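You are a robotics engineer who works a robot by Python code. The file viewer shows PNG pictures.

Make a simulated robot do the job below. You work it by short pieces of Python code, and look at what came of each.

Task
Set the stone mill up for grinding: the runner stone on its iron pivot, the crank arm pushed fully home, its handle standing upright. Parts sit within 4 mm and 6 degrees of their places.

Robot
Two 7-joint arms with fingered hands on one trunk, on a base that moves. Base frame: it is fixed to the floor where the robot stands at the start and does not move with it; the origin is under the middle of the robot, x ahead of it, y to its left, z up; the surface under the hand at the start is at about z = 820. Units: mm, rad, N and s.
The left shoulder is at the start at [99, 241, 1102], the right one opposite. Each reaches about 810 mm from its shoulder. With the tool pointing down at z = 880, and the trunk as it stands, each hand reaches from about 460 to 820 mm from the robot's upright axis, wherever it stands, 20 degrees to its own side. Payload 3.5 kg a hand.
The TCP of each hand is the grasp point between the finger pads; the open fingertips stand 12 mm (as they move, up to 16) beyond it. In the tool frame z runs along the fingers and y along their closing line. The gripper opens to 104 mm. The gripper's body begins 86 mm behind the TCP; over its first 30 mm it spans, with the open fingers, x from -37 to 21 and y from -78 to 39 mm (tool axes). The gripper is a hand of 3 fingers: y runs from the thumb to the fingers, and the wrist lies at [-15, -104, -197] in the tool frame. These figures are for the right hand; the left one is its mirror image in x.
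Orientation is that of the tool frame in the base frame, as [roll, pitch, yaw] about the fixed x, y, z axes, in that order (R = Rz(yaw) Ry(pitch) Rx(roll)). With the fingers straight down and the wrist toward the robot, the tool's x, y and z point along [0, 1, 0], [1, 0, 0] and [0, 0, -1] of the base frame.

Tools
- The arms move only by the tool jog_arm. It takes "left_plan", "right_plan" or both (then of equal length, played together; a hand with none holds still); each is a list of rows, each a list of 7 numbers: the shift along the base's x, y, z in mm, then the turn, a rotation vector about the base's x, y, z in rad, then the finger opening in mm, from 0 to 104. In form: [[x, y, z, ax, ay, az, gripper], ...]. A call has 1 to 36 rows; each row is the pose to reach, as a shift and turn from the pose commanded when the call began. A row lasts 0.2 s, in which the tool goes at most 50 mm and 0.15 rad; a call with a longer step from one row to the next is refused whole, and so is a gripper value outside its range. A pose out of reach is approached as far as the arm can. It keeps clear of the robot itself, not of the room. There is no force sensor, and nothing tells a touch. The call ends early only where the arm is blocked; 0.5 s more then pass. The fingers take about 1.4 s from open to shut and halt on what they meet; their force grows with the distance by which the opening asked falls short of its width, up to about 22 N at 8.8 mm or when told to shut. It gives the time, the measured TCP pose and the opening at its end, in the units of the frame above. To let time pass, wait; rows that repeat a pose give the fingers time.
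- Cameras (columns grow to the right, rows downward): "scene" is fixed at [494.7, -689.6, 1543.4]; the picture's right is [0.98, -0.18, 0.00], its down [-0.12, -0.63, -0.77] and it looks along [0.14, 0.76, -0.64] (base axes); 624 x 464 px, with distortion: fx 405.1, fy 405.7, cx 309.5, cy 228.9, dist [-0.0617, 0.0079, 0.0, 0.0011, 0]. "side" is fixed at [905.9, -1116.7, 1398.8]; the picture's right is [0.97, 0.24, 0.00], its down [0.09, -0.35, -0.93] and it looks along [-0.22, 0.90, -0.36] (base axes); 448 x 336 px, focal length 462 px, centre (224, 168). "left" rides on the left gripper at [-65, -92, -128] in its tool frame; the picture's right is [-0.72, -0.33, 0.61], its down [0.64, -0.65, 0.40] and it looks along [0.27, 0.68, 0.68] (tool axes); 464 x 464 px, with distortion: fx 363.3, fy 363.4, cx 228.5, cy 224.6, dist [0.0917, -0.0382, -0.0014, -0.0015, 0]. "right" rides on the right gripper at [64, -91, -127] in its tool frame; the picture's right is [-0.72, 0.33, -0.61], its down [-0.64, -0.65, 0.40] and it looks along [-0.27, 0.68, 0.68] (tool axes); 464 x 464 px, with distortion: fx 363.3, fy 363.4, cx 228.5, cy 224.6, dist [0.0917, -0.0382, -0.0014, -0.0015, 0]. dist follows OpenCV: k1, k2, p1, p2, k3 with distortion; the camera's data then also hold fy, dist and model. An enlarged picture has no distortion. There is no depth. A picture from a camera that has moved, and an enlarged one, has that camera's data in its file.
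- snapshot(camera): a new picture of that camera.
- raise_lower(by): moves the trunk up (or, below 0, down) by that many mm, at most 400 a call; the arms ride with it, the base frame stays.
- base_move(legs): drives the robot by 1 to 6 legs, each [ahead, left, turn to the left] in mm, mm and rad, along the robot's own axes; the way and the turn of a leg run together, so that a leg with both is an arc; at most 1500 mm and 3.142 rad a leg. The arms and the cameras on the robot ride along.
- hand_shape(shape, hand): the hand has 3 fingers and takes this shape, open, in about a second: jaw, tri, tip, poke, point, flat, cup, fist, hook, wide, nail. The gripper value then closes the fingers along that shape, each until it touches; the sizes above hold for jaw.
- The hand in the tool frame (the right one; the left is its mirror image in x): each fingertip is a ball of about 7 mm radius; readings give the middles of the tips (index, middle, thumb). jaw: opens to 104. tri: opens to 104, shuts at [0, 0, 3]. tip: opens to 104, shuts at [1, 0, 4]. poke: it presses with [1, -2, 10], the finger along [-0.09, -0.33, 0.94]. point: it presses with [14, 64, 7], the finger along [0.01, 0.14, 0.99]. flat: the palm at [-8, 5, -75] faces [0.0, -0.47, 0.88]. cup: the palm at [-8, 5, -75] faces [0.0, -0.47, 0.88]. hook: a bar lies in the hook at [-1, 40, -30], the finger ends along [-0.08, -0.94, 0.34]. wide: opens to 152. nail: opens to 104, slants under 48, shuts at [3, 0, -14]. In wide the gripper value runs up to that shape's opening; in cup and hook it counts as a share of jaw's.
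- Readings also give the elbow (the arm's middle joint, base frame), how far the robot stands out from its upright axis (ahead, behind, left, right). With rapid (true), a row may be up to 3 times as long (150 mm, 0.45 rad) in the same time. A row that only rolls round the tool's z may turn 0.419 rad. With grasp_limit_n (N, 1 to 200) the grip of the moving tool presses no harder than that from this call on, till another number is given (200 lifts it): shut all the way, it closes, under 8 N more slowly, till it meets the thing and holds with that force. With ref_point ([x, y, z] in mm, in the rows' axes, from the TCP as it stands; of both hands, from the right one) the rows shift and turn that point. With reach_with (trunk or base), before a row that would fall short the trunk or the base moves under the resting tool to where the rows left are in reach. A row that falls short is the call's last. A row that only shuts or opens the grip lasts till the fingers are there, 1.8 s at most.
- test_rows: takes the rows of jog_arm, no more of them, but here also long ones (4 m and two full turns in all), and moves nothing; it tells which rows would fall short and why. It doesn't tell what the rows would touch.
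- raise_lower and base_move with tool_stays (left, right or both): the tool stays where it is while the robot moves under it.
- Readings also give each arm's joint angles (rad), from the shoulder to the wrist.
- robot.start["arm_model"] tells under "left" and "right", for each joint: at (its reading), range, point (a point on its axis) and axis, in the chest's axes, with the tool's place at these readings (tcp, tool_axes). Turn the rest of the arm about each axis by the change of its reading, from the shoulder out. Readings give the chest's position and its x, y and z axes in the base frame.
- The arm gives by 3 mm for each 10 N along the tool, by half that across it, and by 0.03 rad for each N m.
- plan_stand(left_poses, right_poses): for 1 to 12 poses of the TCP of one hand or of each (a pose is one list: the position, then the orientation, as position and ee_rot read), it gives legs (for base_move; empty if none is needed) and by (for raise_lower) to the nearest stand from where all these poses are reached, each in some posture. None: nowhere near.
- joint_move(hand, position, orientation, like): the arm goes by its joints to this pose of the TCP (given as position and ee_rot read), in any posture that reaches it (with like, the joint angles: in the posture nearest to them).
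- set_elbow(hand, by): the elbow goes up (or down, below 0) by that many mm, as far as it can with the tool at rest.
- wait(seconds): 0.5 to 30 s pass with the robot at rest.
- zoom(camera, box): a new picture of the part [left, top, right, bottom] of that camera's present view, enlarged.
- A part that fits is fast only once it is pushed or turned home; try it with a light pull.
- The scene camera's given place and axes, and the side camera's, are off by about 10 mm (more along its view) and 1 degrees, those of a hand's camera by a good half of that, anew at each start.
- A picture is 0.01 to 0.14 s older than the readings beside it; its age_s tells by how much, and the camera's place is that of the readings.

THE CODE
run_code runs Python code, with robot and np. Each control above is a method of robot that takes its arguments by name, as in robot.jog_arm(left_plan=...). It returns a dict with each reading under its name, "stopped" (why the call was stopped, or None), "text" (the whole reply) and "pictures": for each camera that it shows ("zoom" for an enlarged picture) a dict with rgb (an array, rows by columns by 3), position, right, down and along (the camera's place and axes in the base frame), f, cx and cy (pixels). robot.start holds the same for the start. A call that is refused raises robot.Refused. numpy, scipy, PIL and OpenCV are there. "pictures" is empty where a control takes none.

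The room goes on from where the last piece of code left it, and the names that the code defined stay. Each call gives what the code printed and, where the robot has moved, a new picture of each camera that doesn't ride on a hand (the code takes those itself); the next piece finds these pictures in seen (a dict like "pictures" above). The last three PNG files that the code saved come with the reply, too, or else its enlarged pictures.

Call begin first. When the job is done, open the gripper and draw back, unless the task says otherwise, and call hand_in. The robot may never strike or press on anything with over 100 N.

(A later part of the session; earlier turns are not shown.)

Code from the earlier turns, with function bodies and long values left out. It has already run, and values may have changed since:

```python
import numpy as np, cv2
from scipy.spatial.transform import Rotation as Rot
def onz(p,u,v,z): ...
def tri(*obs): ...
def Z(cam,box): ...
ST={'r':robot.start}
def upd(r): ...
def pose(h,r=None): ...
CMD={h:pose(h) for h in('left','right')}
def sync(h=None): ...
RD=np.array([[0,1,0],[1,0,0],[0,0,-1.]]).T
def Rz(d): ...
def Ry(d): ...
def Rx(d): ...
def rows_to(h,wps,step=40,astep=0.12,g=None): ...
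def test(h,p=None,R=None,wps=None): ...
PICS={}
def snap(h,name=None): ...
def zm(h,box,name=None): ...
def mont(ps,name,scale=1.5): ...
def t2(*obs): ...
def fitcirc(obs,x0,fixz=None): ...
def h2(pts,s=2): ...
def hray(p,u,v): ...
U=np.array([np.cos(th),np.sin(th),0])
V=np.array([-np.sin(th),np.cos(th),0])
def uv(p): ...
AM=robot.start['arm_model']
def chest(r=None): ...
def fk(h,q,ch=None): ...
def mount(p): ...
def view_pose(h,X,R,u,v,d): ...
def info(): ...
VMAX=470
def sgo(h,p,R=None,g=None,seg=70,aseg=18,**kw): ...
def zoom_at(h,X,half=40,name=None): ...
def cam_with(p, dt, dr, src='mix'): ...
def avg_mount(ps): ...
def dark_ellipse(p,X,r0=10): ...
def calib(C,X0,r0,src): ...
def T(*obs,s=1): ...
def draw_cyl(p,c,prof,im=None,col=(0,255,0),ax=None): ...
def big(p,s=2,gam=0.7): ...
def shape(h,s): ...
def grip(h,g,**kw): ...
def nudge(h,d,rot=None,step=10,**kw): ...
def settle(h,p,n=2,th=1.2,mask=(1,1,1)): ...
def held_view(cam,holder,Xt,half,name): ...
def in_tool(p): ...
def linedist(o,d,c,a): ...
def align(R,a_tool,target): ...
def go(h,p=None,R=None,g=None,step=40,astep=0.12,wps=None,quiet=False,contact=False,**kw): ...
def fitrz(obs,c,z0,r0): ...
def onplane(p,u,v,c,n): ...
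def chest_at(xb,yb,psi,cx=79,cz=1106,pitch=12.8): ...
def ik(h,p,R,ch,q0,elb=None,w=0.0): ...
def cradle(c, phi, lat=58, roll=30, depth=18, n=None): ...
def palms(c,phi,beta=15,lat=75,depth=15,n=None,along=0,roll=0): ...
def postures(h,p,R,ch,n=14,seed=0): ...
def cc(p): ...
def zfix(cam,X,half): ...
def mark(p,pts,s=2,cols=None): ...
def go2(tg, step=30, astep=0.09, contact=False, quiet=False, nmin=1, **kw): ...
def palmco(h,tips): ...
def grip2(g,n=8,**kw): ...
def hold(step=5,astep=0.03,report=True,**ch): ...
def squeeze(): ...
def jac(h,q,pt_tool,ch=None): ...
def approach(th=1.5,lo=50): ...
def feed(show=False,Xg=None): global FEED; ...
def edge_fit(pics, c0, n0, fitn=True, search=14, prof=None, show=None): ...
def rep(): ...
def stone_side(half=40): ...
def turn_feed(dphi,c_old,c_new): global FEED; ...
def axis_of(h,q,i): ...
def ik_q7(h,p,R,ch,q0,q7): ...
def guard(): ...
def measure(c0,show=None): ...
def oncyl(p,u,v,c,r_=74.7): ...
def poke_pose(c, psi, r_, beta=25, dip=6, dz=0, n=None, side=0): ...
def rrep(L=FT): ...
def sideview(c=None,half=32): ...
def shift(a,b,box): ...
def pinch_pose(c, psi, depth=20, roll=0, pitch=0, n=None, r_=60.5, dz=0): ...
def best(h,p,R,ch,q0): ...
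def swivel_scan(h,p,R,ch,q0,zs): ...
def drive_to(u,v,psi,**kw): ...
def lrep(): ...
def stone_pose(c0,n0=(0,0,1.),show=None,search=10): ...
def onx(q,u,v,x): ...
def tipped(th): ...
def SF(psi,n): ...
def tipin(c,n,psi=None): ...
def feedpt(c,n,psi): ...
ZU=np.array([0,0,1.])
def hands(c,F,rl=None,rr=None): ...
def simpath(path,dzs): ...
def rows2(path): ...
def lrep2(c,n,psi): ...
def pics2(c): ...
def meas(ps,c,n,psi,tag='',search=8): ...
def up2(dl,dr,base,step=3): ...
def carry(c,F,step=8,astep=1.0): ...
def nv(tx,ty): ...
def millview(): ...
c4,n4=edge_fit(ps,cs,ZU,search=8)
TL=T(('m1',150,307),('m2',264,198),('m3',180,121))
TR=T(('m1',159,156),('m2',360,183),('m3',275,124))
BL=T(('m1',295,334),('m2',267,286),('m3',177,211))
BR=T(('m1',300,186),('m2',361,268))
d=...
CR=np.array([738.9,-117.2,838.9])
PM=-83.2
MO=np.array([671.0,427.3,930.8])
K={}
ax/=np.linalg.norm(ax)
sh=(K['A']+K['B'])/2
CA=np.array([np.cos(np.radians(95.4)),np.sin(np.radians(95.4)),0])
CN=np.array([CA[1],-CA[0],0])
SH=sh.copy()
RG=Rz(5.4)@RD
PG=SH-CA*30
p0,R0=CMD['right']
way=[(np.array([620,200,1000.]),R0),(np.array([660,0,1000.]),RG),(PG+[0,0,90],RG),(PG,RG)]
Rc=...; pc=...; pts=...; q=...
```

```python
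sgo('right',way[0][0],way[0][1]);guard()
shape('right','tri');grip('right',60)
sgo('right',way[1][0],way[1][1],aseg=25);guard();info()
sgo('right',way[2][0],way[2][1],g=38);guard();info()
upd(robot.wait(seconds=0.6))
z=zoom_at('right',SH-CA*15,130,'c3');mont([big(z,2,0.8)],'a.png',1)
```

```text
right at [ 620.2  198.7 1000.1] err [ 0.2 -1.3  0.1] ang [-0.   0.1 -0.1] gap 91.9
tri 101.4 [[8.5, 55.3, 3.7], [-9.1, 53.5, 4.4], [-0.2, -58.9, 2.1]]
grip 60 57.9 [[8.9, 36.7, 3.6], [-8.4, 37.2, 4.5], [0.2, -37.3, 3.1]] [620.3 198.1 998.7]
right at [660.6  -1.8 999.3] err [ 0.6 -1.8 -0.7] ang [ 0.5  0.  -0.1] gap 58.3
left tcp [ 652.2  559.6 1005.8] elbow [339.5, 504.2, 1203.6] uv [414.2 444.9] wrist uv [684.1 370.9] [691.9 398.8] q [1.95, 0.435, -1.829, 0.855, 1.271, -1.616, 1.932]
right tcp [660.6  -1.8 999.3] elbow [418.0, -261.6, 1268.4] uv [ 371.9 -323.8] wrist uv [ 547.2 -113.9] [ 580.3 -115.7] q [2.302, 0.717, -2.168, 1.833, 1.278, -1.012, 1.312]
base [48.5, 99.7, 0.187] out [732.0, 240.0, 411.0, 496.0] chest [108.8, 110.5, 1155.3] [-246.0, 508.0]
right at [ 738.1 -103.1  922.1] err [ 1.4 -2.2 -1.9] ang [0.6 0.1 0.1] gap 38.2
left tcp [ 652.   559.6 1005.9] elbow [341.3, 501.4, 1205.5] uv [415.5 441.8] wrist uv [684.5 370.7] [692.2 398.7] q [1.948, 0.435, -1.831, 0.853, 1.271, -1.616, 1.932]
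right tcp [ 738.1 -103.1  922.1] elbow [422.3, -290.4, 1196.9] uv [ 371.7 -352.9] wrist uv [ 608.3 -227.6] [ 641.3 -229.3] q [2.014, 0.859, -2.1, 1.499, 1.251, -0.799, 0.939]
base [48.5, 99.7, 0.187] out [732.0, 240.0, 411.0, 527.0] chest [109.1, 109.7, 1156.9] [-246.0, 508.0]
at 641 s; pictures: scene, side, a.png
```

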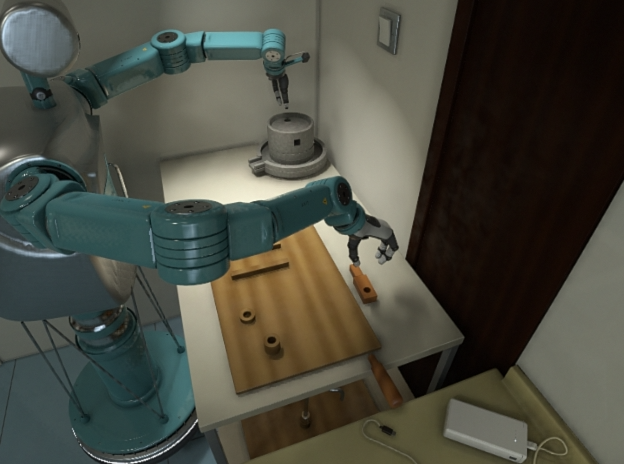

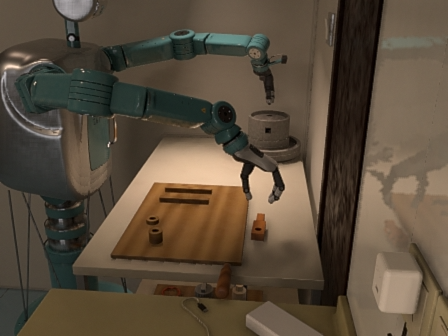

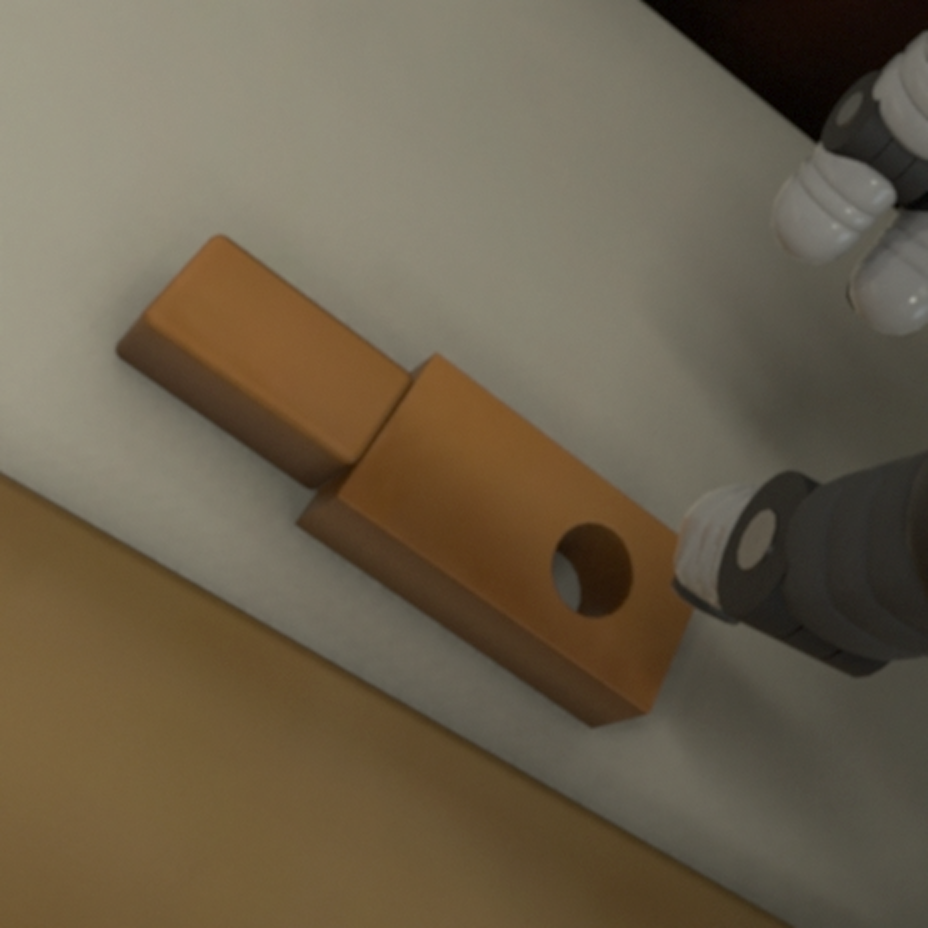

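```python
c3p={'A':(339,494),'B':(437,353),'D':(649,712),'D_':(594,727),'H':(592.5,570),'T1':(148,313),'T2':(220,233)}
def sc(u,v,s): return (u+.5)/s-.5,(v+.5)/s-.5
for k,v in c3p.items():
    X,e=tri((cc('c1'),*sc(*pts_[k][0],1.4)),(cc('c2'),*sc(*pts_[k][1],1.4)),(cc('c3'),*sc(*v,2))) if False else (None,None)
pts_={'A':((313,231),(229,128)),'B':((493,190),(424,142)),'C':((657,490),(391,346)),'D':((469,536),(189,330)),'D_':((459,615),(185,441)),'T1':((260,52),(287,19)),'T2':((367,28),(405,28)),'H':((509.5,411.5),(301.5,268.5))}
K2={}
for k,v in c3p.items():
    X,e=tri((cc('c1'),*sc(*pts_[k][0],1.4)),(cc('c2'),*sc(*pts_[k][1],1.4)),(cc('c3'),*sc(*v,2)));K2[k]=X;print(k,X,e,'on z',onz(cc('c3'),*sc(*v,2),839.3 if k!='D_' else 819.5))
```

```text
A [718.4 -72.9 838.9] [0.3, 0.5, 0.7] on z [719.  -72.8 839.3]
B [749.8 -70.1 839.1] [0.4, 0.4, 0.3] on z [750.  -70.1 839.3]
D [ 724.7 -140.   838.8] [0.5, 0.5, 0.3] on z [ 724.7 -139.9  839.3]
D_ [ 724.5 -139.9  819.4] [0.7, 0.7, 0.3] on z [ 724.7 -140.1  819.5]
H [ 738.1 -116.9  839. ] [0.4, 0.4, 0.2] on z [ 738.1 -117.   839.3]
T1 [720.7 -31.2 838.8] [0.2, 0.8, 1.0] on z [721.6 -30.9 839.3]
T2 [740.  -29.1 838.5] [0.2, 0.4, 0.4] on z [740.  -29.1 839.3]
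at 641 s; pictures: none, as the robot has not moved
```

```python
SH=(K2['A']+K2['B'])/2;SH[2]=829.2
PG=SH-CA*30+CN*0.3;PG[2]=834
RGc=Rx(-0.5)@RG
go('right',PG+[0,0,25],RGc,step=20);settle('right',PG+[0,0,25],th=0.7)
t,R=pose('right');print([(t+R@np.array(f)-SH)@np.array([CA,CN,ZU]).T for f in ST['r']['right_fingertips']],np.degrees(Rot.from_matrix(R@RG.T).as_rotvec()))
nudge('right',[0,0,-13],step=6);settle('right',PG+[0,0,12],th=0.8)
t,R=pose('right');print([(t+R@np.array(f)-SH)@np.array([CA,CN,ZU]).T for f in ST['r']['right_fingertips']])
mont([big(zoom_at('right',PG,100),1.2,0.8),big(zfix('side',PG,20),1.4,0.8)],'a.png',1)
```

```text
right at [ 737.6 -101.8  858. ] err [ 0.4 -0.5 -1. ] ang [ 0.4 -0.   0.1] gap 38.2
settled [ 735.7 -101.1  860.1] want [ 737.2 -101.3  859. ] cmd [ 736.1 -100.1  859.5]
[array([-20.6,  25.2,  27.1]), array([-38.1,  24.7,  26.8]), array([-30. , -28.1,  27.3])] [-0.  -0.2  0.1]
right at [ 736.4 -101.1  845.9] err [ 0.3 -1.  -0.6] ang [ 0.4 -0.   0.1] gap 38.2
settled [ 737.9 -101.2  846.2] want [ 737.2 -101.3  846. ] cmd [ 736.7 -100.3  846.6]
[array([-20.9,  27.4,  13.1]), array([-38.4,  26.9,  12.8]), array([-30.3, -25.9,  13.5])]
at 645 s; pictures: scene, side, a.png
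```

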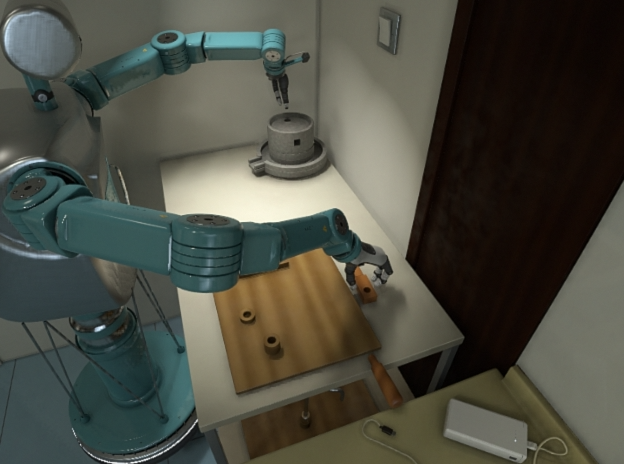

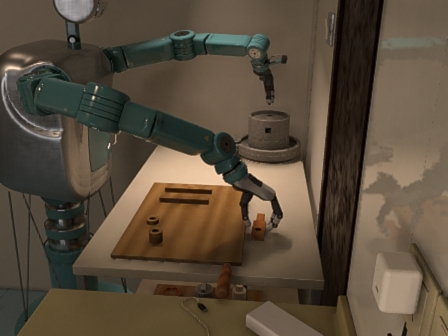

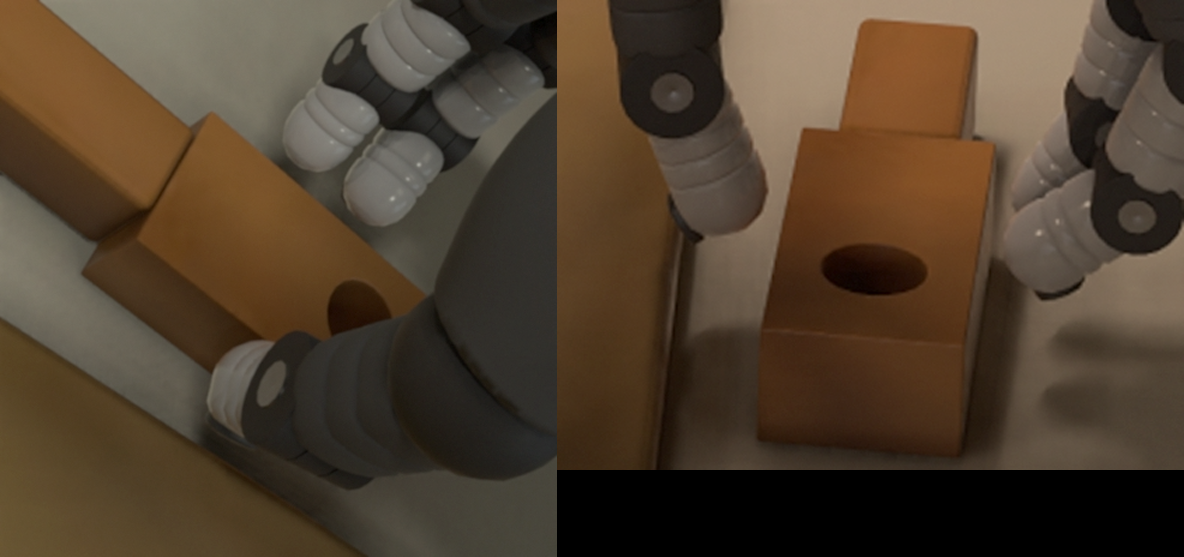

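```python
nudge('right',CN*1.0+[0,0,-12.3],step=4)
t,R=pose('right');print([(t+R@np.array(f)-SH)@np.array([CA,CN,ZU]).T for f in ST['r']['right_fingertips']])
grip('right',0);upd(robot.wait(seconds=1.5))
t,R=pose('right');print(ST['r']['right_finger_gap'],[(t+R@np.array(f)-SH)@np.array([CA,CN,ZU]).T for f in ST['r']['right_fingertips']])
a=big(zfix('side',PG,20),1.4,0.8)
nudge('right',[0,0,12],step=4);nudge('right',[0,0,40],step=15);upd(robot.wait(seconds=0.6))
t,R=pose('right');print(ST['r']['right_finger_gap'],ST['r']['right_fingertips'])
PICS['k1']=zoom_at('right',t+CA*18,150);PICS['k2']=zfix('side',t+CA*15,20);PICS['k3']=zfix('scene',t+CA*15,30);KT=(t,R)
mont([a,big(PICS['k2'],1.4,0.8)],'a.png',1);mont([big(PICS['k1'],1.4,0.8),big(PICS['k3'],1.4,0.8)],'b.png',1)
```

```text
right at [738.8 -99.7 834.7] err [1.1 0.5 0.4] ang [ 0.4 -0.   0.1] gap 38.2
[array([-19.5,  28.4,   1.6]), array([-37. ,  27.9,   1.3]), array([-28.9, -24.9,   2. ])]
grip 0 25.9 [[8.3, 20.1, 3.7], [-9.5, 19.5, 3.4], [0.0, -21.4, 3.3]] [738.3 -99.9 834.3]
25.9 [array([-20.4,  21.7,   1.4]), array([-38.2,  21.1,   1.7]), array([-28.7, -19.8,   1.8])]
right at [ 738.6 -101.   846. ] err [ 0.9 -0.8 -0.3] ang [ 0.4 -0.   0.1] gap 25.9
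right at [739.6 -98.8 888.6] err [1.9 1.4 2.3] ang [ 0.5 -0.2  0.1] gap 25.8
25.8 [[8.3, 20.1, 3.7], [-9.7, 19.5, 3.1], [-2.2, -20.7, 2.8]]
at 651 s; pictures: scene, side, a.png, b.png
```

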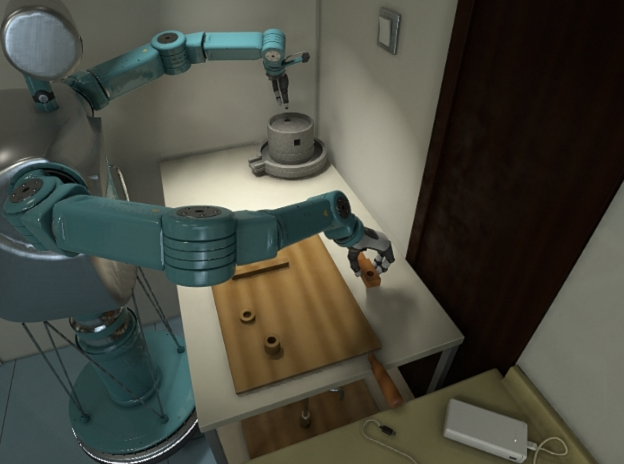

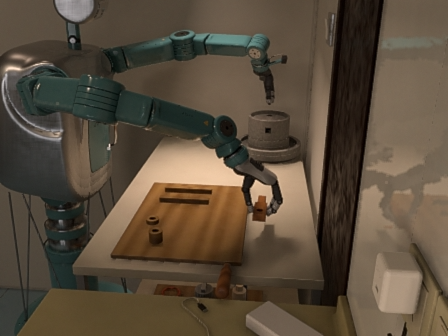

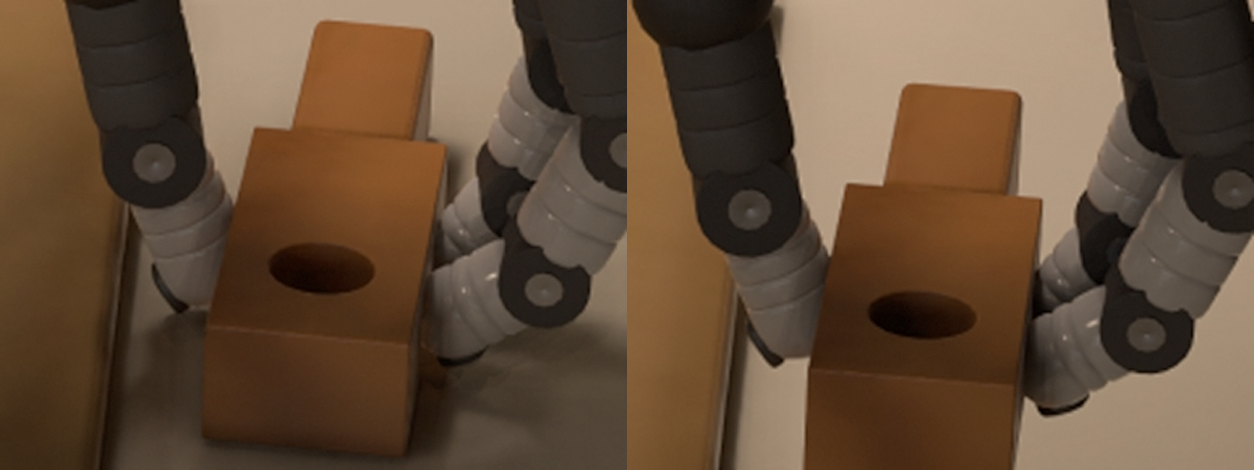

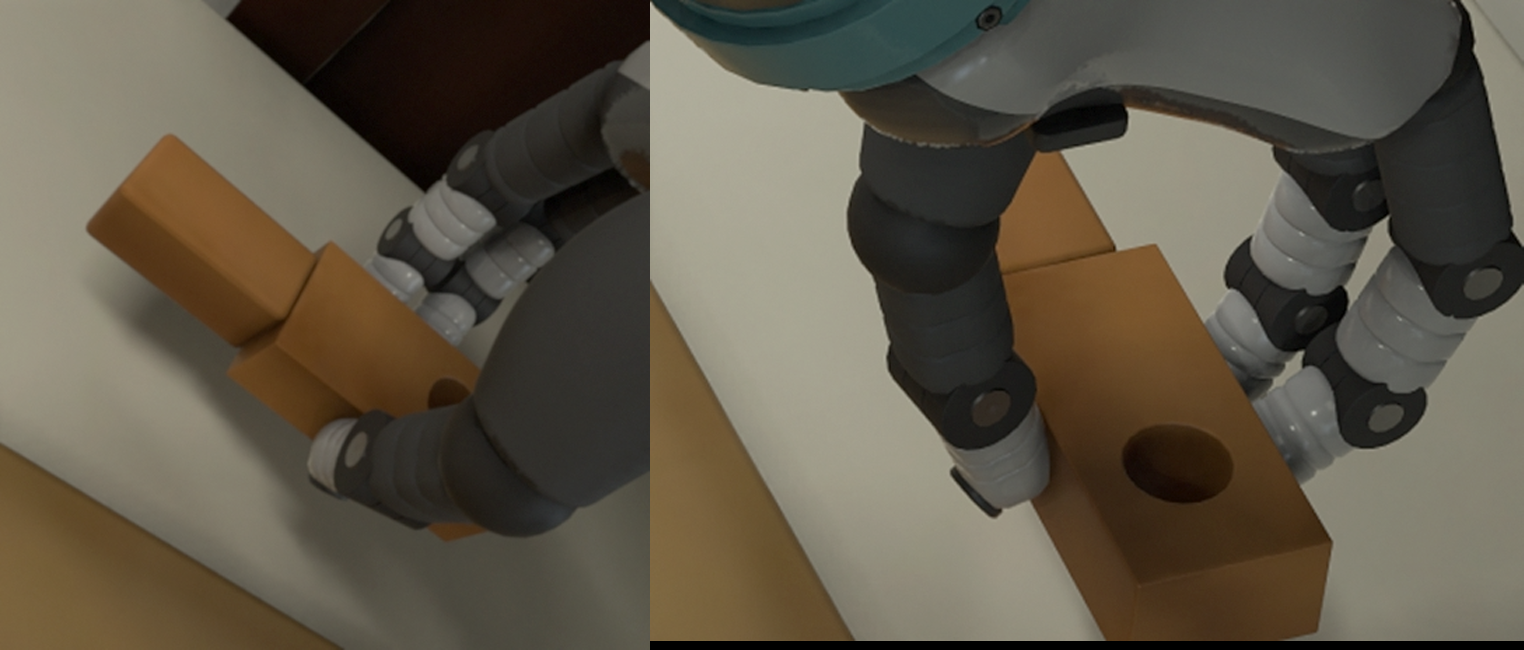

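```python
MDm=Rz(PM)@np.array([1,0,0.]);RI=Rz(PM+90)@RD
PI=MO+MDm*30+[0,0,4.5]
def simway(h,way,ch=None,q=None,st=None,n=6):
    q=np.array(ST['r'][h+'_joint angles']) if q is None else q;pc,Rc=st or CMD[h];ch=ch or chest()
    for p,R in way:
        rv=Rot.from_matrix(R@Rc.T).as_rotvec()
        for s in np.linspace(0,1,n+1)[1:]:
            q,e,pts=ik(h,pc+(p-pc)*s,Rot.from_rotvec(rv*s).as_matrix()@Rc,ch,q)
        print(h,np.round(p),round(e,1),np.array2string(q,precision=2),'el',uv(pts[3]).round(),pts[3][2].round(),'wr',uv(pts[5]).round(),pts[5][2].round())
        pc,Rc=p,R
    return q
wayR=[(np.array([700,100,950.]),RI),(PI+MDm*120,RI),(PI+MDm*50,RI),(PI,RI),(PI-MDm*10,RI)]
simway('right',wayR);print(test('right',wps=[(p,R,None) for p,R in wayR]))
pl,Rl=CMD['left']
def UV(u,v,z): return u*U+v*V+np.array([0,0,z])
wayL=[(pl+[0,0,40],Rl),(UV(600,440,1050),Rz(60)@RD),(UV(480,430,1030),Rz(30)@RD)]
simway('left',wayL);print(VMAX)
```

```text
right [700. 100. 950.] 0.0 [ 2.05  0.41 -2.02  1.49  1.23 -1.03  1.32] el [ 436. -235.] 1219.0 wr [602. -22.] 1147.0
right [689. 278. 935.] 0.0 [ 1.87 -0.18 -1.91  0.81  1.29 -1.11  1.22] el [442. -58.] 1171.0 wr [619. 156.] 1133.0
right [680. 348. 935.] 18.7 [ 1.71 -0.4  -1.57  0.49  0.98 -1.17  1.08] el [416.   4.] 1137.0 wr [607. 209.] 1130.0
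right [675. 398. 935.] 51.2 [ 1.7  -0.4  -1.57  0.58  0.93 -1.15  1.18] el [416.   4.] 1135.0 wr [588. 225.] 1127.0
right [673. 407. 935.] 58.0 [ 1.7  -0.4  -1.57  0.59  0.92 -1.15  1.2 ] el [416.   4.] 1134.0 wr [584. 228.] 1126.0
right hand would fall short: row 3, 4, 5 (row 3: joint 2 at its end (1 is at the shoulder); short by 29.0 mm and 0.0 rad; no clear posture reaches the last pose from here; it does with the base 71.0 mm ahead and 71.0 to the left; with reach_with the robot looks for a place from which the rows are in reach)
right fingertips at the last pose, as now bent (base frame): [[693.0, 417.0, 932.0], [695.0, 399.0, 931.0], [653.0, 403.0, 932.0]]
left [ 651.  560. 1046.] 0.0 [ 2.03  0.42 -1.81  0.83  1.29 -1.68  1.88] el [413. 439.] 1219.0 wr [683. 370.] 1248.0
left [ 524.  528. 1050.] 0.0 [ 2.21  0.92 -1.84  1.84  1.22 -1.7   1.69] el [320. 560.] 1231.0 wr [522. 368.] 1247.0
left [ 407.  500. 1030.] 0.0 [ 2.29  1.38 -1.8   2.41  1.23 -1.55  1.34] el [207. 625.] 1185.0 wr [377. 407.] 1227.0
470
at 651 s; pictures: scene, side
```

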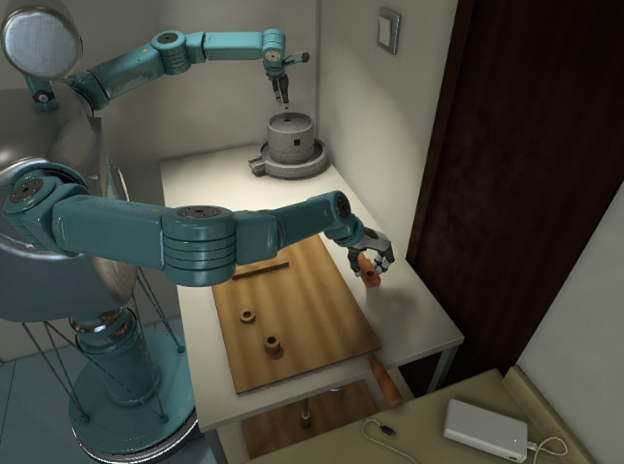

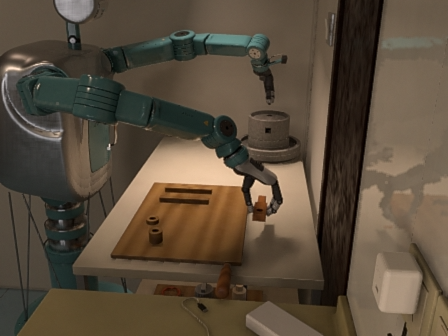

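```python
def tiltR(yaw,t): return Rz(yaw)@Rx(t)@RD   # fingers lean toward +y (the stone), wrist toward -y
print(tiltR(0,25)[:,2])
for t_ in(20,25,30):
    RI=tiltR(PM+90,t_);wayR=[(np.array([680,200,950.]),RI),(PI+MDm*50,RI),(PI,RI),(PI-MDm*12,RI)]
    print(t_);simway('right',wayR);print(test('right',wps=[(p,R,None) for p,R in wayR]).split('\n')[0])
```

```text
[ 0.   0.4 -0.9]
20
right [680. 200. 950.] 0.0 [ 1.94  0.34 -1.91  1.46  1.17 -0.83  1.56] el [ 446. -215.] 1193.0 wr [595.  14.] 1130.0
right [680. 348. 935.] 0.0 [ 1.8  -0.19 -1.85  0.78  1.3  -0.85  1.37] el [442. -54.] 1154.0 wr [619. 160.] 1116.0
right [675. 398. 935.] 9.4 [ 1.68 -0.4  -1.57  0.45  1.1  -0.9   1.2 ] el [416.   4.] 1128.0 wr [613. 202.] 1114.0
right [673. 409. 935.] 17.1 [ 1.68 -0.4  -1.57  0.48  1.07 -0.89  1.24] el [415.   4.] 1127.0 wr [608. 207.] 1113.0
right hand would fall short: row 3, 4 (row 3: joint 2 at its end (1 is at the shoulder); short by 14.0 mm and 0.0 rad; the last pose is in reach with the trunk moved by -100.0 mm; with reach_with the robot looks for a place from which the rows are in reach)
25
right [680. 200. 950.] 0.0 [ 1.91  0.39 -1.9   1.49  1.13 -0.76  1.6 ] el [ 444. -229.] 1185.0 wr [595.  -2.] 1122.0
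right [680. 348. 935.] 0.0 [ 1.79 -0.13 -1.84  0.87  1.25 -0.78  1.46] el [448. -74.] 1152.0 wr [618. 144.] 1108.0
right [675. 398. 935.] 0.1 [ 1.67 -0.4  -1.59  0.42  1.18 -0.82  1.19] el [415.   4.] 1126.0 wr [620. 194.] 1108.0
right [673. 409. 935.] 7.7 [ 1.66 -0.4  -1.57  0.44  1.12 -0.82  1.23] el [415.   4.] 1124.0 wr [615. 200.] 1106.0
right hand would fall short: row 4 (row 4: joint 2 at its end (1 is at the shoulder); short by 11.0 mm and 0.0 rad; the last pose is in reach with the trunk moved by -50.0 mm; with reach_with the robot looks for a place from which the rows are in reach)
30
right [680. 200. 950.] 0.0 [ 1.88  0.44 -1.88  1.52  1.1  -0.69  1.65] el [ 441. -242.] 1176.0 wr [594. -16.] 1113.0
right [680. 348. 935.] 0.0 [ 1.77 -0.07 -1.83  0.95  1.2  -0.71  1.54] el [452. -91.] 1147.0 wr [618. 130.] 1099.0
right [675. 398. 935.] 0.0 [ 1.72 -0.3  -1.78  0.6   1.3  -0.71  1.36] el [430. -24.] 1132.0 wr [620. 179.] 1099.0
right [673. 409. 935.] 0.0 [ 1.69 -0.39 -1.75  0.44  1.34 -0.71  1.25] el [417.   0.] 1126.0 wr [620. 191.] 1099.0
every row is in reach
at 651 s; pictures: scene, side
```

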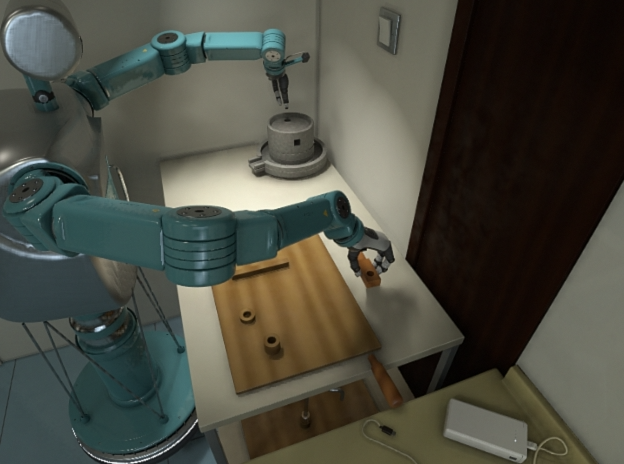

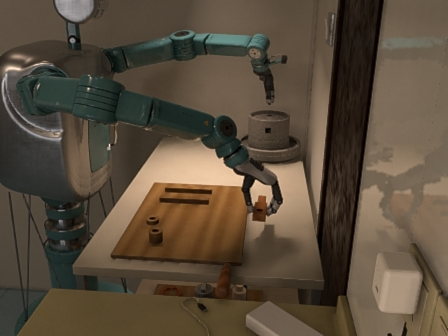

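```python
def chturn(d,dx=(0,0,0)):
    b=np.array(ST['r']['robot x, y, heading'][:2]+[0.]);c,C=chest();return b+Rz(d)@(c-b)+np.array(dx),Rz(d)@C
for d in(10,15,20):
    ch=chturn(d);print('turn',d)
    for t_ in(0,25):
        RI=tiltR(PM+90,t_);simway('right',[(np.array([680,200,950.]),RI),(PI-MDm*10,RI)],ch)
    simway('left',[(UV(690,440,1050),Rl)],ch)
    simway('left',[(UV(660,450,1080),Rl)],ch)
```

```text
turn 10
right [680. 200. 950.] 0.0 [ 2.04  0.41 -1.99  1.55  1.17 -1.18  1.52] el [ 487. -167.] 1217.0 wr [598.  80.] 1147.0
right [673. 407. 935.] 12.9 [ 1.72 -0.4  -1.57  0.33  0.98 -1.18  1.09] el [426.  67.] 1138.0 wr [614. 274.] 1131.0
right [680. 200. 950.] 0.0 [ 1.95  0.68 -1.93  1.73  1.02 -0.83  1.74] el [ 472. -245.] 1188.0 wr [595.  -2.] 1122.0
right [673. 407. 935.] 0.0 [ 1.8  -0.02 -1.84  0.95  1.16 -0.84  1.63] el [482. -35.] 1155.0 wr [621. 204.] 1108.0
left [ 613.  543. 1050.] 19.3 [ 1.95 -0.15 -1.66  0.03  1.17 -1.63  1.5 ] el [394. 328.] 1201.0 wr [666. 360.] 1258.0
left [ 581.  548. 1080.] 0.0 [ 2.1   0.33 -1.76  1.02  1.34 -1.77  1.96] el [354. 468.] 1243.0 wr [612. 369.] 1283.0
turn 15
right [680. 200. 950.] 0.0 [ 2.05  0.56 -1.99  1.67  1.13 -1.23  1.57] el [ 503. -174.] 1215.0 wr [598.  80.] 1147.0
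right [673. 407. 935.] 0.0 [ 1.81 -0.25 -1.88  0.52  1.27 -1.19  1.23] el [458.  61.] 1154.0 wr [624. 286.] 1133.0
right [680. 200. 950.] 0.0 [ 1.97  0.84 -1.94  1.83  0.97 -0.87  1.77] el [ 483. -250.] 1185.0 wr [595.  -2.] 1122.0
right [673. 407. 935.] 0.0 [ 1.83  0.15 -1.86  1.14  1.08 -0.88  1.75] el [508. -46.] 1162.0 wr [621. 204.] 1108.0
left [ 613.  543. 1050.] 2.0 [ 1.94 -0.25 -1.54  0.03  1.07 -1.59  1.52] el [372. 328.] 1202.0 wr [645. 359.] 1253.0
left [ 581.  548. 1080.] 20.1 [ 2.   -0.22 -1.58  0.03  1.12 -1.67  1.46] el [368. 334.] 1219.0 wr [637. 370.] 1289.0
turn 20
right [680. 200. 950.] 0.0 [ 2.04  0.72 -1.97  1.78  1.08 -1.29  1.59] el [ 517. -181.] 1207.0 wr [598.  80.] 1147.0
right [673. 407. 935.] 0.0 [ 1.85 -0.02 -1.87  0.84  1.21 -1.25  1.4 ] el [498.  39.] 1168.0 wr [624. 286.] 1133.0
right [680. 200. 950.] 0.0 [ 1.98  0.99 -1.94  1.93  0.94 -0.91  1.78] el [ 491. -255.] 1179.0 wr [595.  -2.] 1122.0
right [673. 407. 935.] 0.0 [ 1.84  0.31 -1.86  1.29  1.02 -0.93  1.84] el [529. -54.] 1166.0 wr [621. 204.] 1108.0
left [ 613.  543. 1050.] 13.8 [ 1.93 -0.25 -1.49  0.2   1.02 -1.6   1.6 ] el [350. 351.] 1200.0 wr [626. 359.] 1249.0
left [ 581.  548. 1080.] 2.9 [ 2.   -0.31 -1.55  0.03  1.11 -1.63  1.47] el [347. 333.] 1216.0 wr [616. 369.] 1284.0
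at 651 s; pictures: none, as the robot has not moved
```

```python
RI=tiltR(PM+90,0)
go('right',CMD['right'][0]+[0,0,60],RI,step=25);sgo('right',[670,30,960],RI);guard()
go('left',CMD['left'][0]+[0,0,25],step=20);guard()
drive_to(60,-70,10.7);info()
x,y,hd=ST['r']['robot x, y, heading'];Bc=np.array([x,y,0]);Rb=Rz(np.degrees(hd))
for pos,yaw,pit in(((470,150,990),-20,60),((460,170,980),-15,65),((480,160,1000),-20,55)):
    p=Bc+Rb@np.array(pos);R=Rb@Rz(yaw)@Ry(-pit)@RD
    el=Bc+Rb@np.array([30,300,880])
    q,e,pts=ik('left',p,R,chest(),np.array([0.3,0.2,-0.3,1.8,0,0,0]),el,0.02)
    print(pos,round(e,1),np.array2string(q,precision=2),'el',(Rb.T@(pts[3]-Bc)).round(),'wr',(Rb.T@(pts[5]-Bc)).round())
print(AM['left']['range'])
```

```text
right at [ 740.  -100.7  947. ] err [ 2.3 -0.5  0.7] ang [-0.1 -0.  -0. ] gap 25.8
right at [671.3  27.5 960. ] err [ 1.3 -2.5  0. ] ang [ 0.1 -0.  -0.1] gap 25.8
left at [ 653.4  560.4 1031.6] err [2.7 0.6 1.1] ang [0. 0. 0.] gap 33.3
base uv [ 58.9 -70.8] 10.771606548459477
left tcp [ 674.8  406.1 1031.5] elbow [362.9, 341.1, 1209.5] uv [411.8 280.1] wrist uv [684.  213.9] [691.7 241.8] q [1.993, 0.417, -1.808, 0.812, 1.271, -1.658, 1.883]
right tcp [ 691.4 -126.7  960.2] elbow [461.3, -394.0, 1225.5] uv [ 394.  -461.3] wrist uv [ 560.1 -244.7] [ 593.2 -245.9] q [2.122, 0.66, -2.047, 1.77, 1.164, -1.045, 1.346]
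base [69.2, -60.7, 0.188] out [734.0, 240.0, 406.0, 480.0] chest [133.6, -45.6, 1149.8] [-245.0, 509.0]
(470, 150, 990) 1.2 [-0.09  0.21 -0.11  2.51  0.33 -0.52 -0.09] el [ 35. 304. 854.] wr [267. 241. 997.]
(460, 170, 980) 0.0 [-0.22  0.23 -0.11  2.49  0.12 -0.28  0.07] el [ -2. 309. 864.] wr [249. 242. 969.]
(480, 160, 1000) 8.4 [ 0.03  0.2  -0.05  2.51  0.4  -0.72 -0.1 ] el [ 69. 302. 850.] wr [ 284.  252. 1022.]
[[-1.15192, 2.96706], [-0.40143, 2.56563], [-2.56563, 2.56563], [0.03491, 2.51327], [-2.86234, 2.86234], [-2.00713, 2.00713], [-3.00197, 3.00197]]
at 658 s; pictures: scene, side
```

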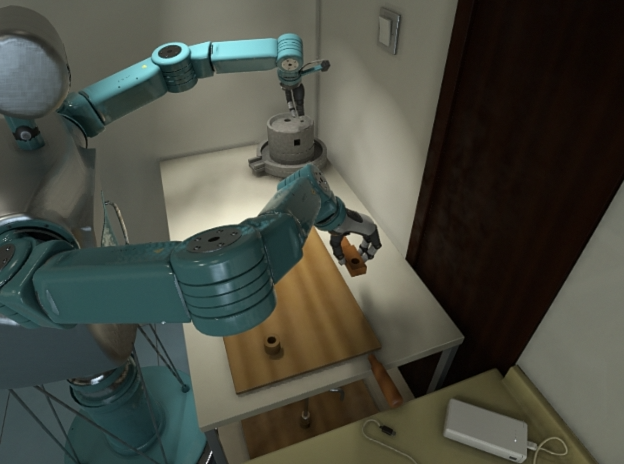

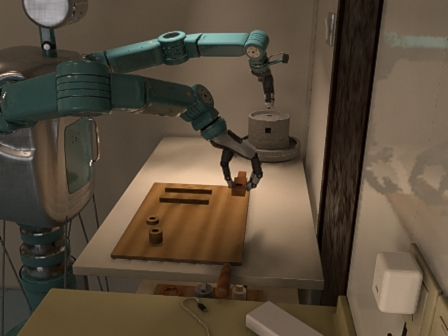

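```python
pT=Bc+Rb@np.array((490,170,975));RT=Rb@Rz(-15)@Ry(-65)@RD
qT,e,pts=ik('left',pT,RT,chest(),np.array([-0.2,0.2,-0.1,2.4,0.1,-0.3,0]),Bc+Rb@np.array([20,300,860]),0.02);print(qT.round(2),e)
q0=np.array(ST['r']['left_joint angles'])
for s in np.linspace(0,1,11):
    p,R,pts=fk('left',q0+(qT-q0)*s);print(round(s,1),'tcp',uv(p).round(),p[2].round(),'el',uv(pts[3]).round(),pts[3][2].round(),'wr',uv(pts[5]).round(),pts[5][2].round())
simway('left',[(UV(640,260,1040),Rz(50)@Ry(-20)@RD),(UV(600,200,1020),Rz(20)@Ry(-45)@RD),(pT,RT)])
```

```text
[-0.1  0.2 -0.1  2.4  0.2 -0.3 -0. ] 0.0043556379808844465
0.0 tcp [732. 295.] 1030.0 el [413. 281.] 1210.0 wr [684. 214.] 1233.0
0.1 tcp [732. 201.] 937.0 el [423. 274.] 1154.0 wr [676. 156.] 1149.0
0.2 tcp [708. 106.] 868.0 el [421. 268.] 1098.0 wr [649. 107.] 1084.0
0.3 tcp [672.  18.] 829.0 el [408. 262.] 1043.0 wr [612.  71.] 1038.0
0.4 tcp [635. -52.] 821.0 el [384. 257.] 991.0 wr [572.  50.] 1009.0
0.5 tcp [607. -97.] 837.0 el [350. 251.] 945.0 wr [534.  46.] 992.0
0.6 tcp [ 592. -110.] 866.0 el [306. 247.] 906.0 wr [497.  57.] 981.0
0.7 tcp [587. -90.] 899.0 el [255. 242.] 876.0 wr [461.  79.] 973.0
0.8 tcp [584. -39.] 927.0 el [199. 238.] 857.0 wr [423. 111.] 966.0
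0.9 tcp [572.  33.] 951.0 el [138. 234.] 849.0 wr [379. 146.] 962.0
1.0 tcp [543. 114.] 975.0 el [ 77. 230.] 854.0 wr [330. 180.] 964.0
left [ 591.  357. 1040.] 0.0 [ 2.19  0.82 -1.99  1.96  0.85 -1.61  1.82] el [339. 383.] 1234.0 wr [505. 163.] 1190.0
left [ 561.  291. 1020.] 0.0 [ 2.09  0.99 -2.23  2.42 -0.02 -1.51  1.95] el [308. 420.] 1193.0 wr [388. 174.] 1086.0
left [519. 198. 975.] 0.0 [ 1.77  0.9  -2.47  2.39 -0.96 -1.58  2.15] el [331. 406.] 1128.0 wr [330. 180.] 964.0
at 658 s; pictures: none, as the robot has not moved
```

```python
def elb(h,by):
    r=upd(robot.set_elbow(hand=h,by=by));print(' elbow',uv(r[h+'_elbow']).round(),round(r[h+'_elbow'][2]),r[h+'_joint angles'],r.get('stopped'));return r
sgo('left',UV(650,260,1040),Rz(55)@Ry(-25)@RD,g=60);guard();info()
elb('left',-80);elb('left',-70);guard()
sgo('left',UV(610,200,1030),Rz(20)@Ry(-50)@RD);guard();info()
```

```text
left at [ 599.8  356.9 1038. ] err [-1.5 -1.6 -2. ] ang [ 0.  -0.2  0.2] gap 58.9
left tcp [ 599.8  356.9 1038. ] elbow [293.9, 415.6, 1238.2] uv [355.3 364.5] wrist uv [515.1 141.4] [548.9 176.3] q [2.155, 0.724, -2.021, 1.908, 0.785, -1.693, 1.93]
right tcp [ 692.6 -127.   959.5] elbow [464.3, -392.8, 1225.6] uv [ 397.1 -460.6] wrist uv [ 559.2 -245.2] [ 592.3 -246.3] q [2.112, 0.658, -2.051, 1.765, 1.157, -1.038, 1.349]
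base [69.3, -61.2, 0.188] out [656.0, 240.0, 493.0, 479.0] chest [131.6, -46.0, 1154.0] [-245.0, 509.0]
 elbow [359. 374.] 1166 [1.838, 0.785, -1.587, 1.909, 0.578, -1.869, 1.709] None
 elbow [365. 364.] 1091 [1.466, 0.726, -1.124, 1.908, 0.29, -1.988, 1.429] None
left at [ 569.3  291.9 1029.1] err [-1.9 -1.1 -0.9] ang [ 0.1 -0.2 -0.2] gap 58.9
left tcp [ 569.3  291.9 1029.1] elbow [207.7, 469.0, 1069.8] uv [278.5 430.7] wrist uv [391.8 173.3] [445.7 183.8] q [1.234, 1.058, -1.306, 2.389, -0.248, -1.452, 1.513]
right tcp [ 692.5 -126.2  960. ] elbow [464.3, -395.2, 1230.4] uv [ 396.8 -463. ] wrist uv [ 558.1 -244.7] [ 591.2 -245.9] q [2.124, 0.66, -2.051, 1.77, 1.164, -1.042, 1.347]
base [69.2, -61.2, 0.188] out [655.0, 240.0, 555.0, 479.0] chest [131.5, -45.5, 1151.5] [-245.0, 509.0]
at 668 s; pictures: scene, side
```

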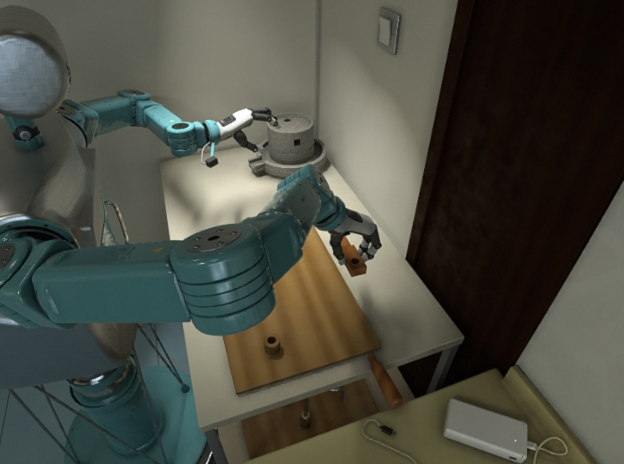

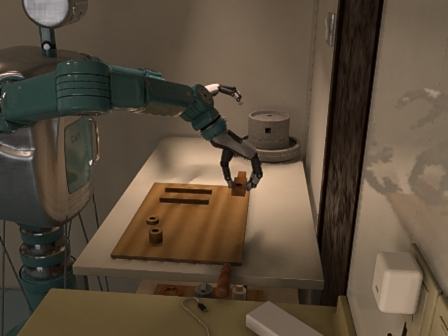

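```python
elb('left',-120);guard()
sgo('left',pT+[0,0,10],RT);guard()
r=elb('left',-50);guard()
if uv(r['left_elbow'])[0]<200: r=elb('left',-50);guard()
info()
```

```text
elbow [252. 381.] 953 [0.62, 0.775, -0.572, 2.389, -0.3, -1.316, 1.03] None
left at [518.3 197.2 983.7] err [-0.5 -0.7 -1.3] ang [0.  0.2 0.1] gap 58.9
 elbow [107. 325.] 887 [-0.009, 0.564, -0.319, 2.416, -0.674, -0.443, 1.047] None
 elbow [ 79. 205.] 851 [-0.101, 0.119, -0.068, 2.414, 0.405, -0.358, -0.253] None
left tcp [517.2 196.9 985.3] elbow [45.8, 214.9, 851.0] uv [ 78.9 205.1] wrist uv [329.1 179.4] [381.5 167.2] q [-0.101, 0.119, -0.068, 2.414, 0.405, -0.358, -0.253]
right tcp [ 692.6 -126.3  960.1] elbow [465.1, -395.9, 1228.1] uv [ 397.4 -463.8] wrist uv [ 558.2 -244.8] [ 591.3 -246. ] q [2.124, 0.66, -2.051, 1.77, 1.164, -1.042, 1.347]
base [69.3, -61.2, 0.188] out [655.0, 240.0, 325.0, 479.0] chest [131.6, -45.6, 1151.5] [-245.0, 509.0]
at 674 s; pictures: scene, side
```

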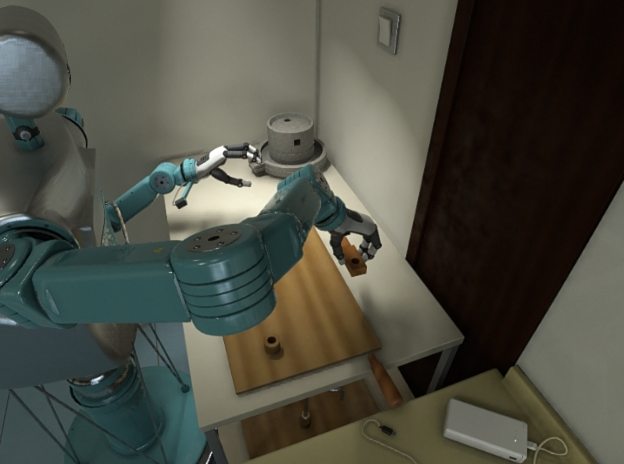

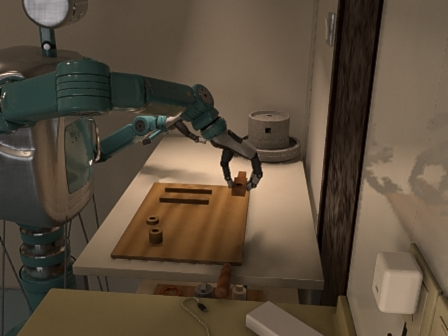

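```python
drive_to(60,100,30.5);guard();info()
RI=tiltR(PM+90,0)
wayR=[(PI+MDm*110,RI),(PI,RI),(PI-MDm*12,RI)]
simway('right',wayR);print(test('right',wps=[(p,R,None) for p,R in wayR]).split('\n')[0])
```

```text
base uv [ 55.8 100.7] 30.710537819012128
left tcp [378.6 497.6 984.6] elbow [-70.4, 357.8, 851.3] uv [-13.6 364.4] wrist uv [229.5 421.2] [282.9 427.5] q [-0.101, 0.12, -0.068, 2.414, 0.401, -0.358, -0.25]
right tcp [651.5 249.9 959.4] elbow [528.7, -78.0, 1227.6] uv [ 510.  -159.7] wrist uv [588.2  99. ] [619.8 109.1] q [2.124, 0.66, -2.051, 1.77, 1.164, -1.042, 1.347]
base [39.4, 108.2, 0.536] out [655.0, 240.0, 326.0, 479.0] chest [97.6, 137.9, 1151.8] [-245.0, 509.0]
right [688. 288. 935.] 0.0 [ 2.02  0.41 -2.05  1.44  1.19 -1.18  1.58] el [521. -84.] 1212.0 wr [619. 166.] 1133.0
right [675. 398. 935.] 0.0 [ 1.9   0.03 -1.98  0.92  1.29 -1.19  1.43] el [498.  31.] 1183.0 wr [623. 276.] 1133.0
right [673. 409. 935.] 0.0 [ 1.88 -0.02 -1.97  0.83  1.3  -1.19  1.4 ] el [491.  46.] 1178.0 wr [624. 288.] 1133.0
every row is in reach
at 678 s; pictures: scene, side
```

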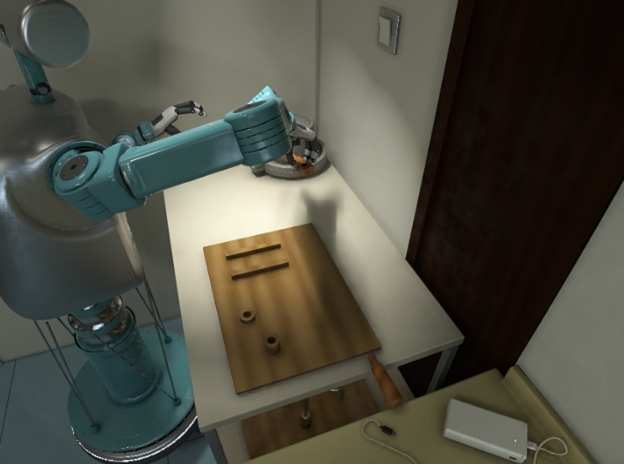

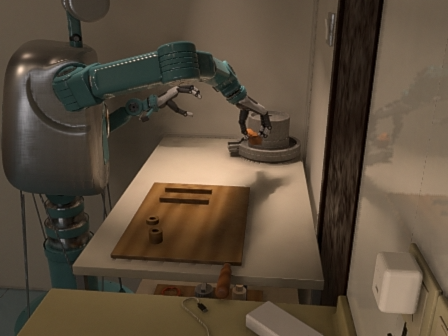

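```python
sgo('right',PI+MDm*110,RI);guard()
go('right',PI+MDm*70,RI,step=15);guard();upd(robot.wait(seconds=0.8))
t,R=pose('right');print(t,np.degrees(Rot.from_matrix(R@RI.T).as_rotvec()))
Xm=MO+MDm*30
PICS['k1']=zoom_at('right',Xm,170);PICS['k2']=zfix('side',Xm+MDm*20,16);PICS['k3']=zfix('scene',Xm+MDm*20,25);PICS['k4']=snap('left');KT=(t,R)
mont([big(PICS['k1'],1.6,0.8),big(PICS['k4'],1.6,0.8)],'a.png',1);mont([big(PICS['k2'],1.4,0.8),big(PICS['k3'],1.4,0.8)],'b.png',1)
```

```text
right at [687.7 290.1 935.2] err [ 0.1  1.8 -0.1] ang [ 0.  -0.  -0.1] gap 24.9
right at [682.  328.9 934.6] err [-0.8  0.9 -0.7] ang [ 0.  -0.  -0.2] gap 24.9
[682.1 328.9 934.5] [ 0.1 -0.1 -0.2]
at 682 s; pictures: scene, side, a.png, b.png
```

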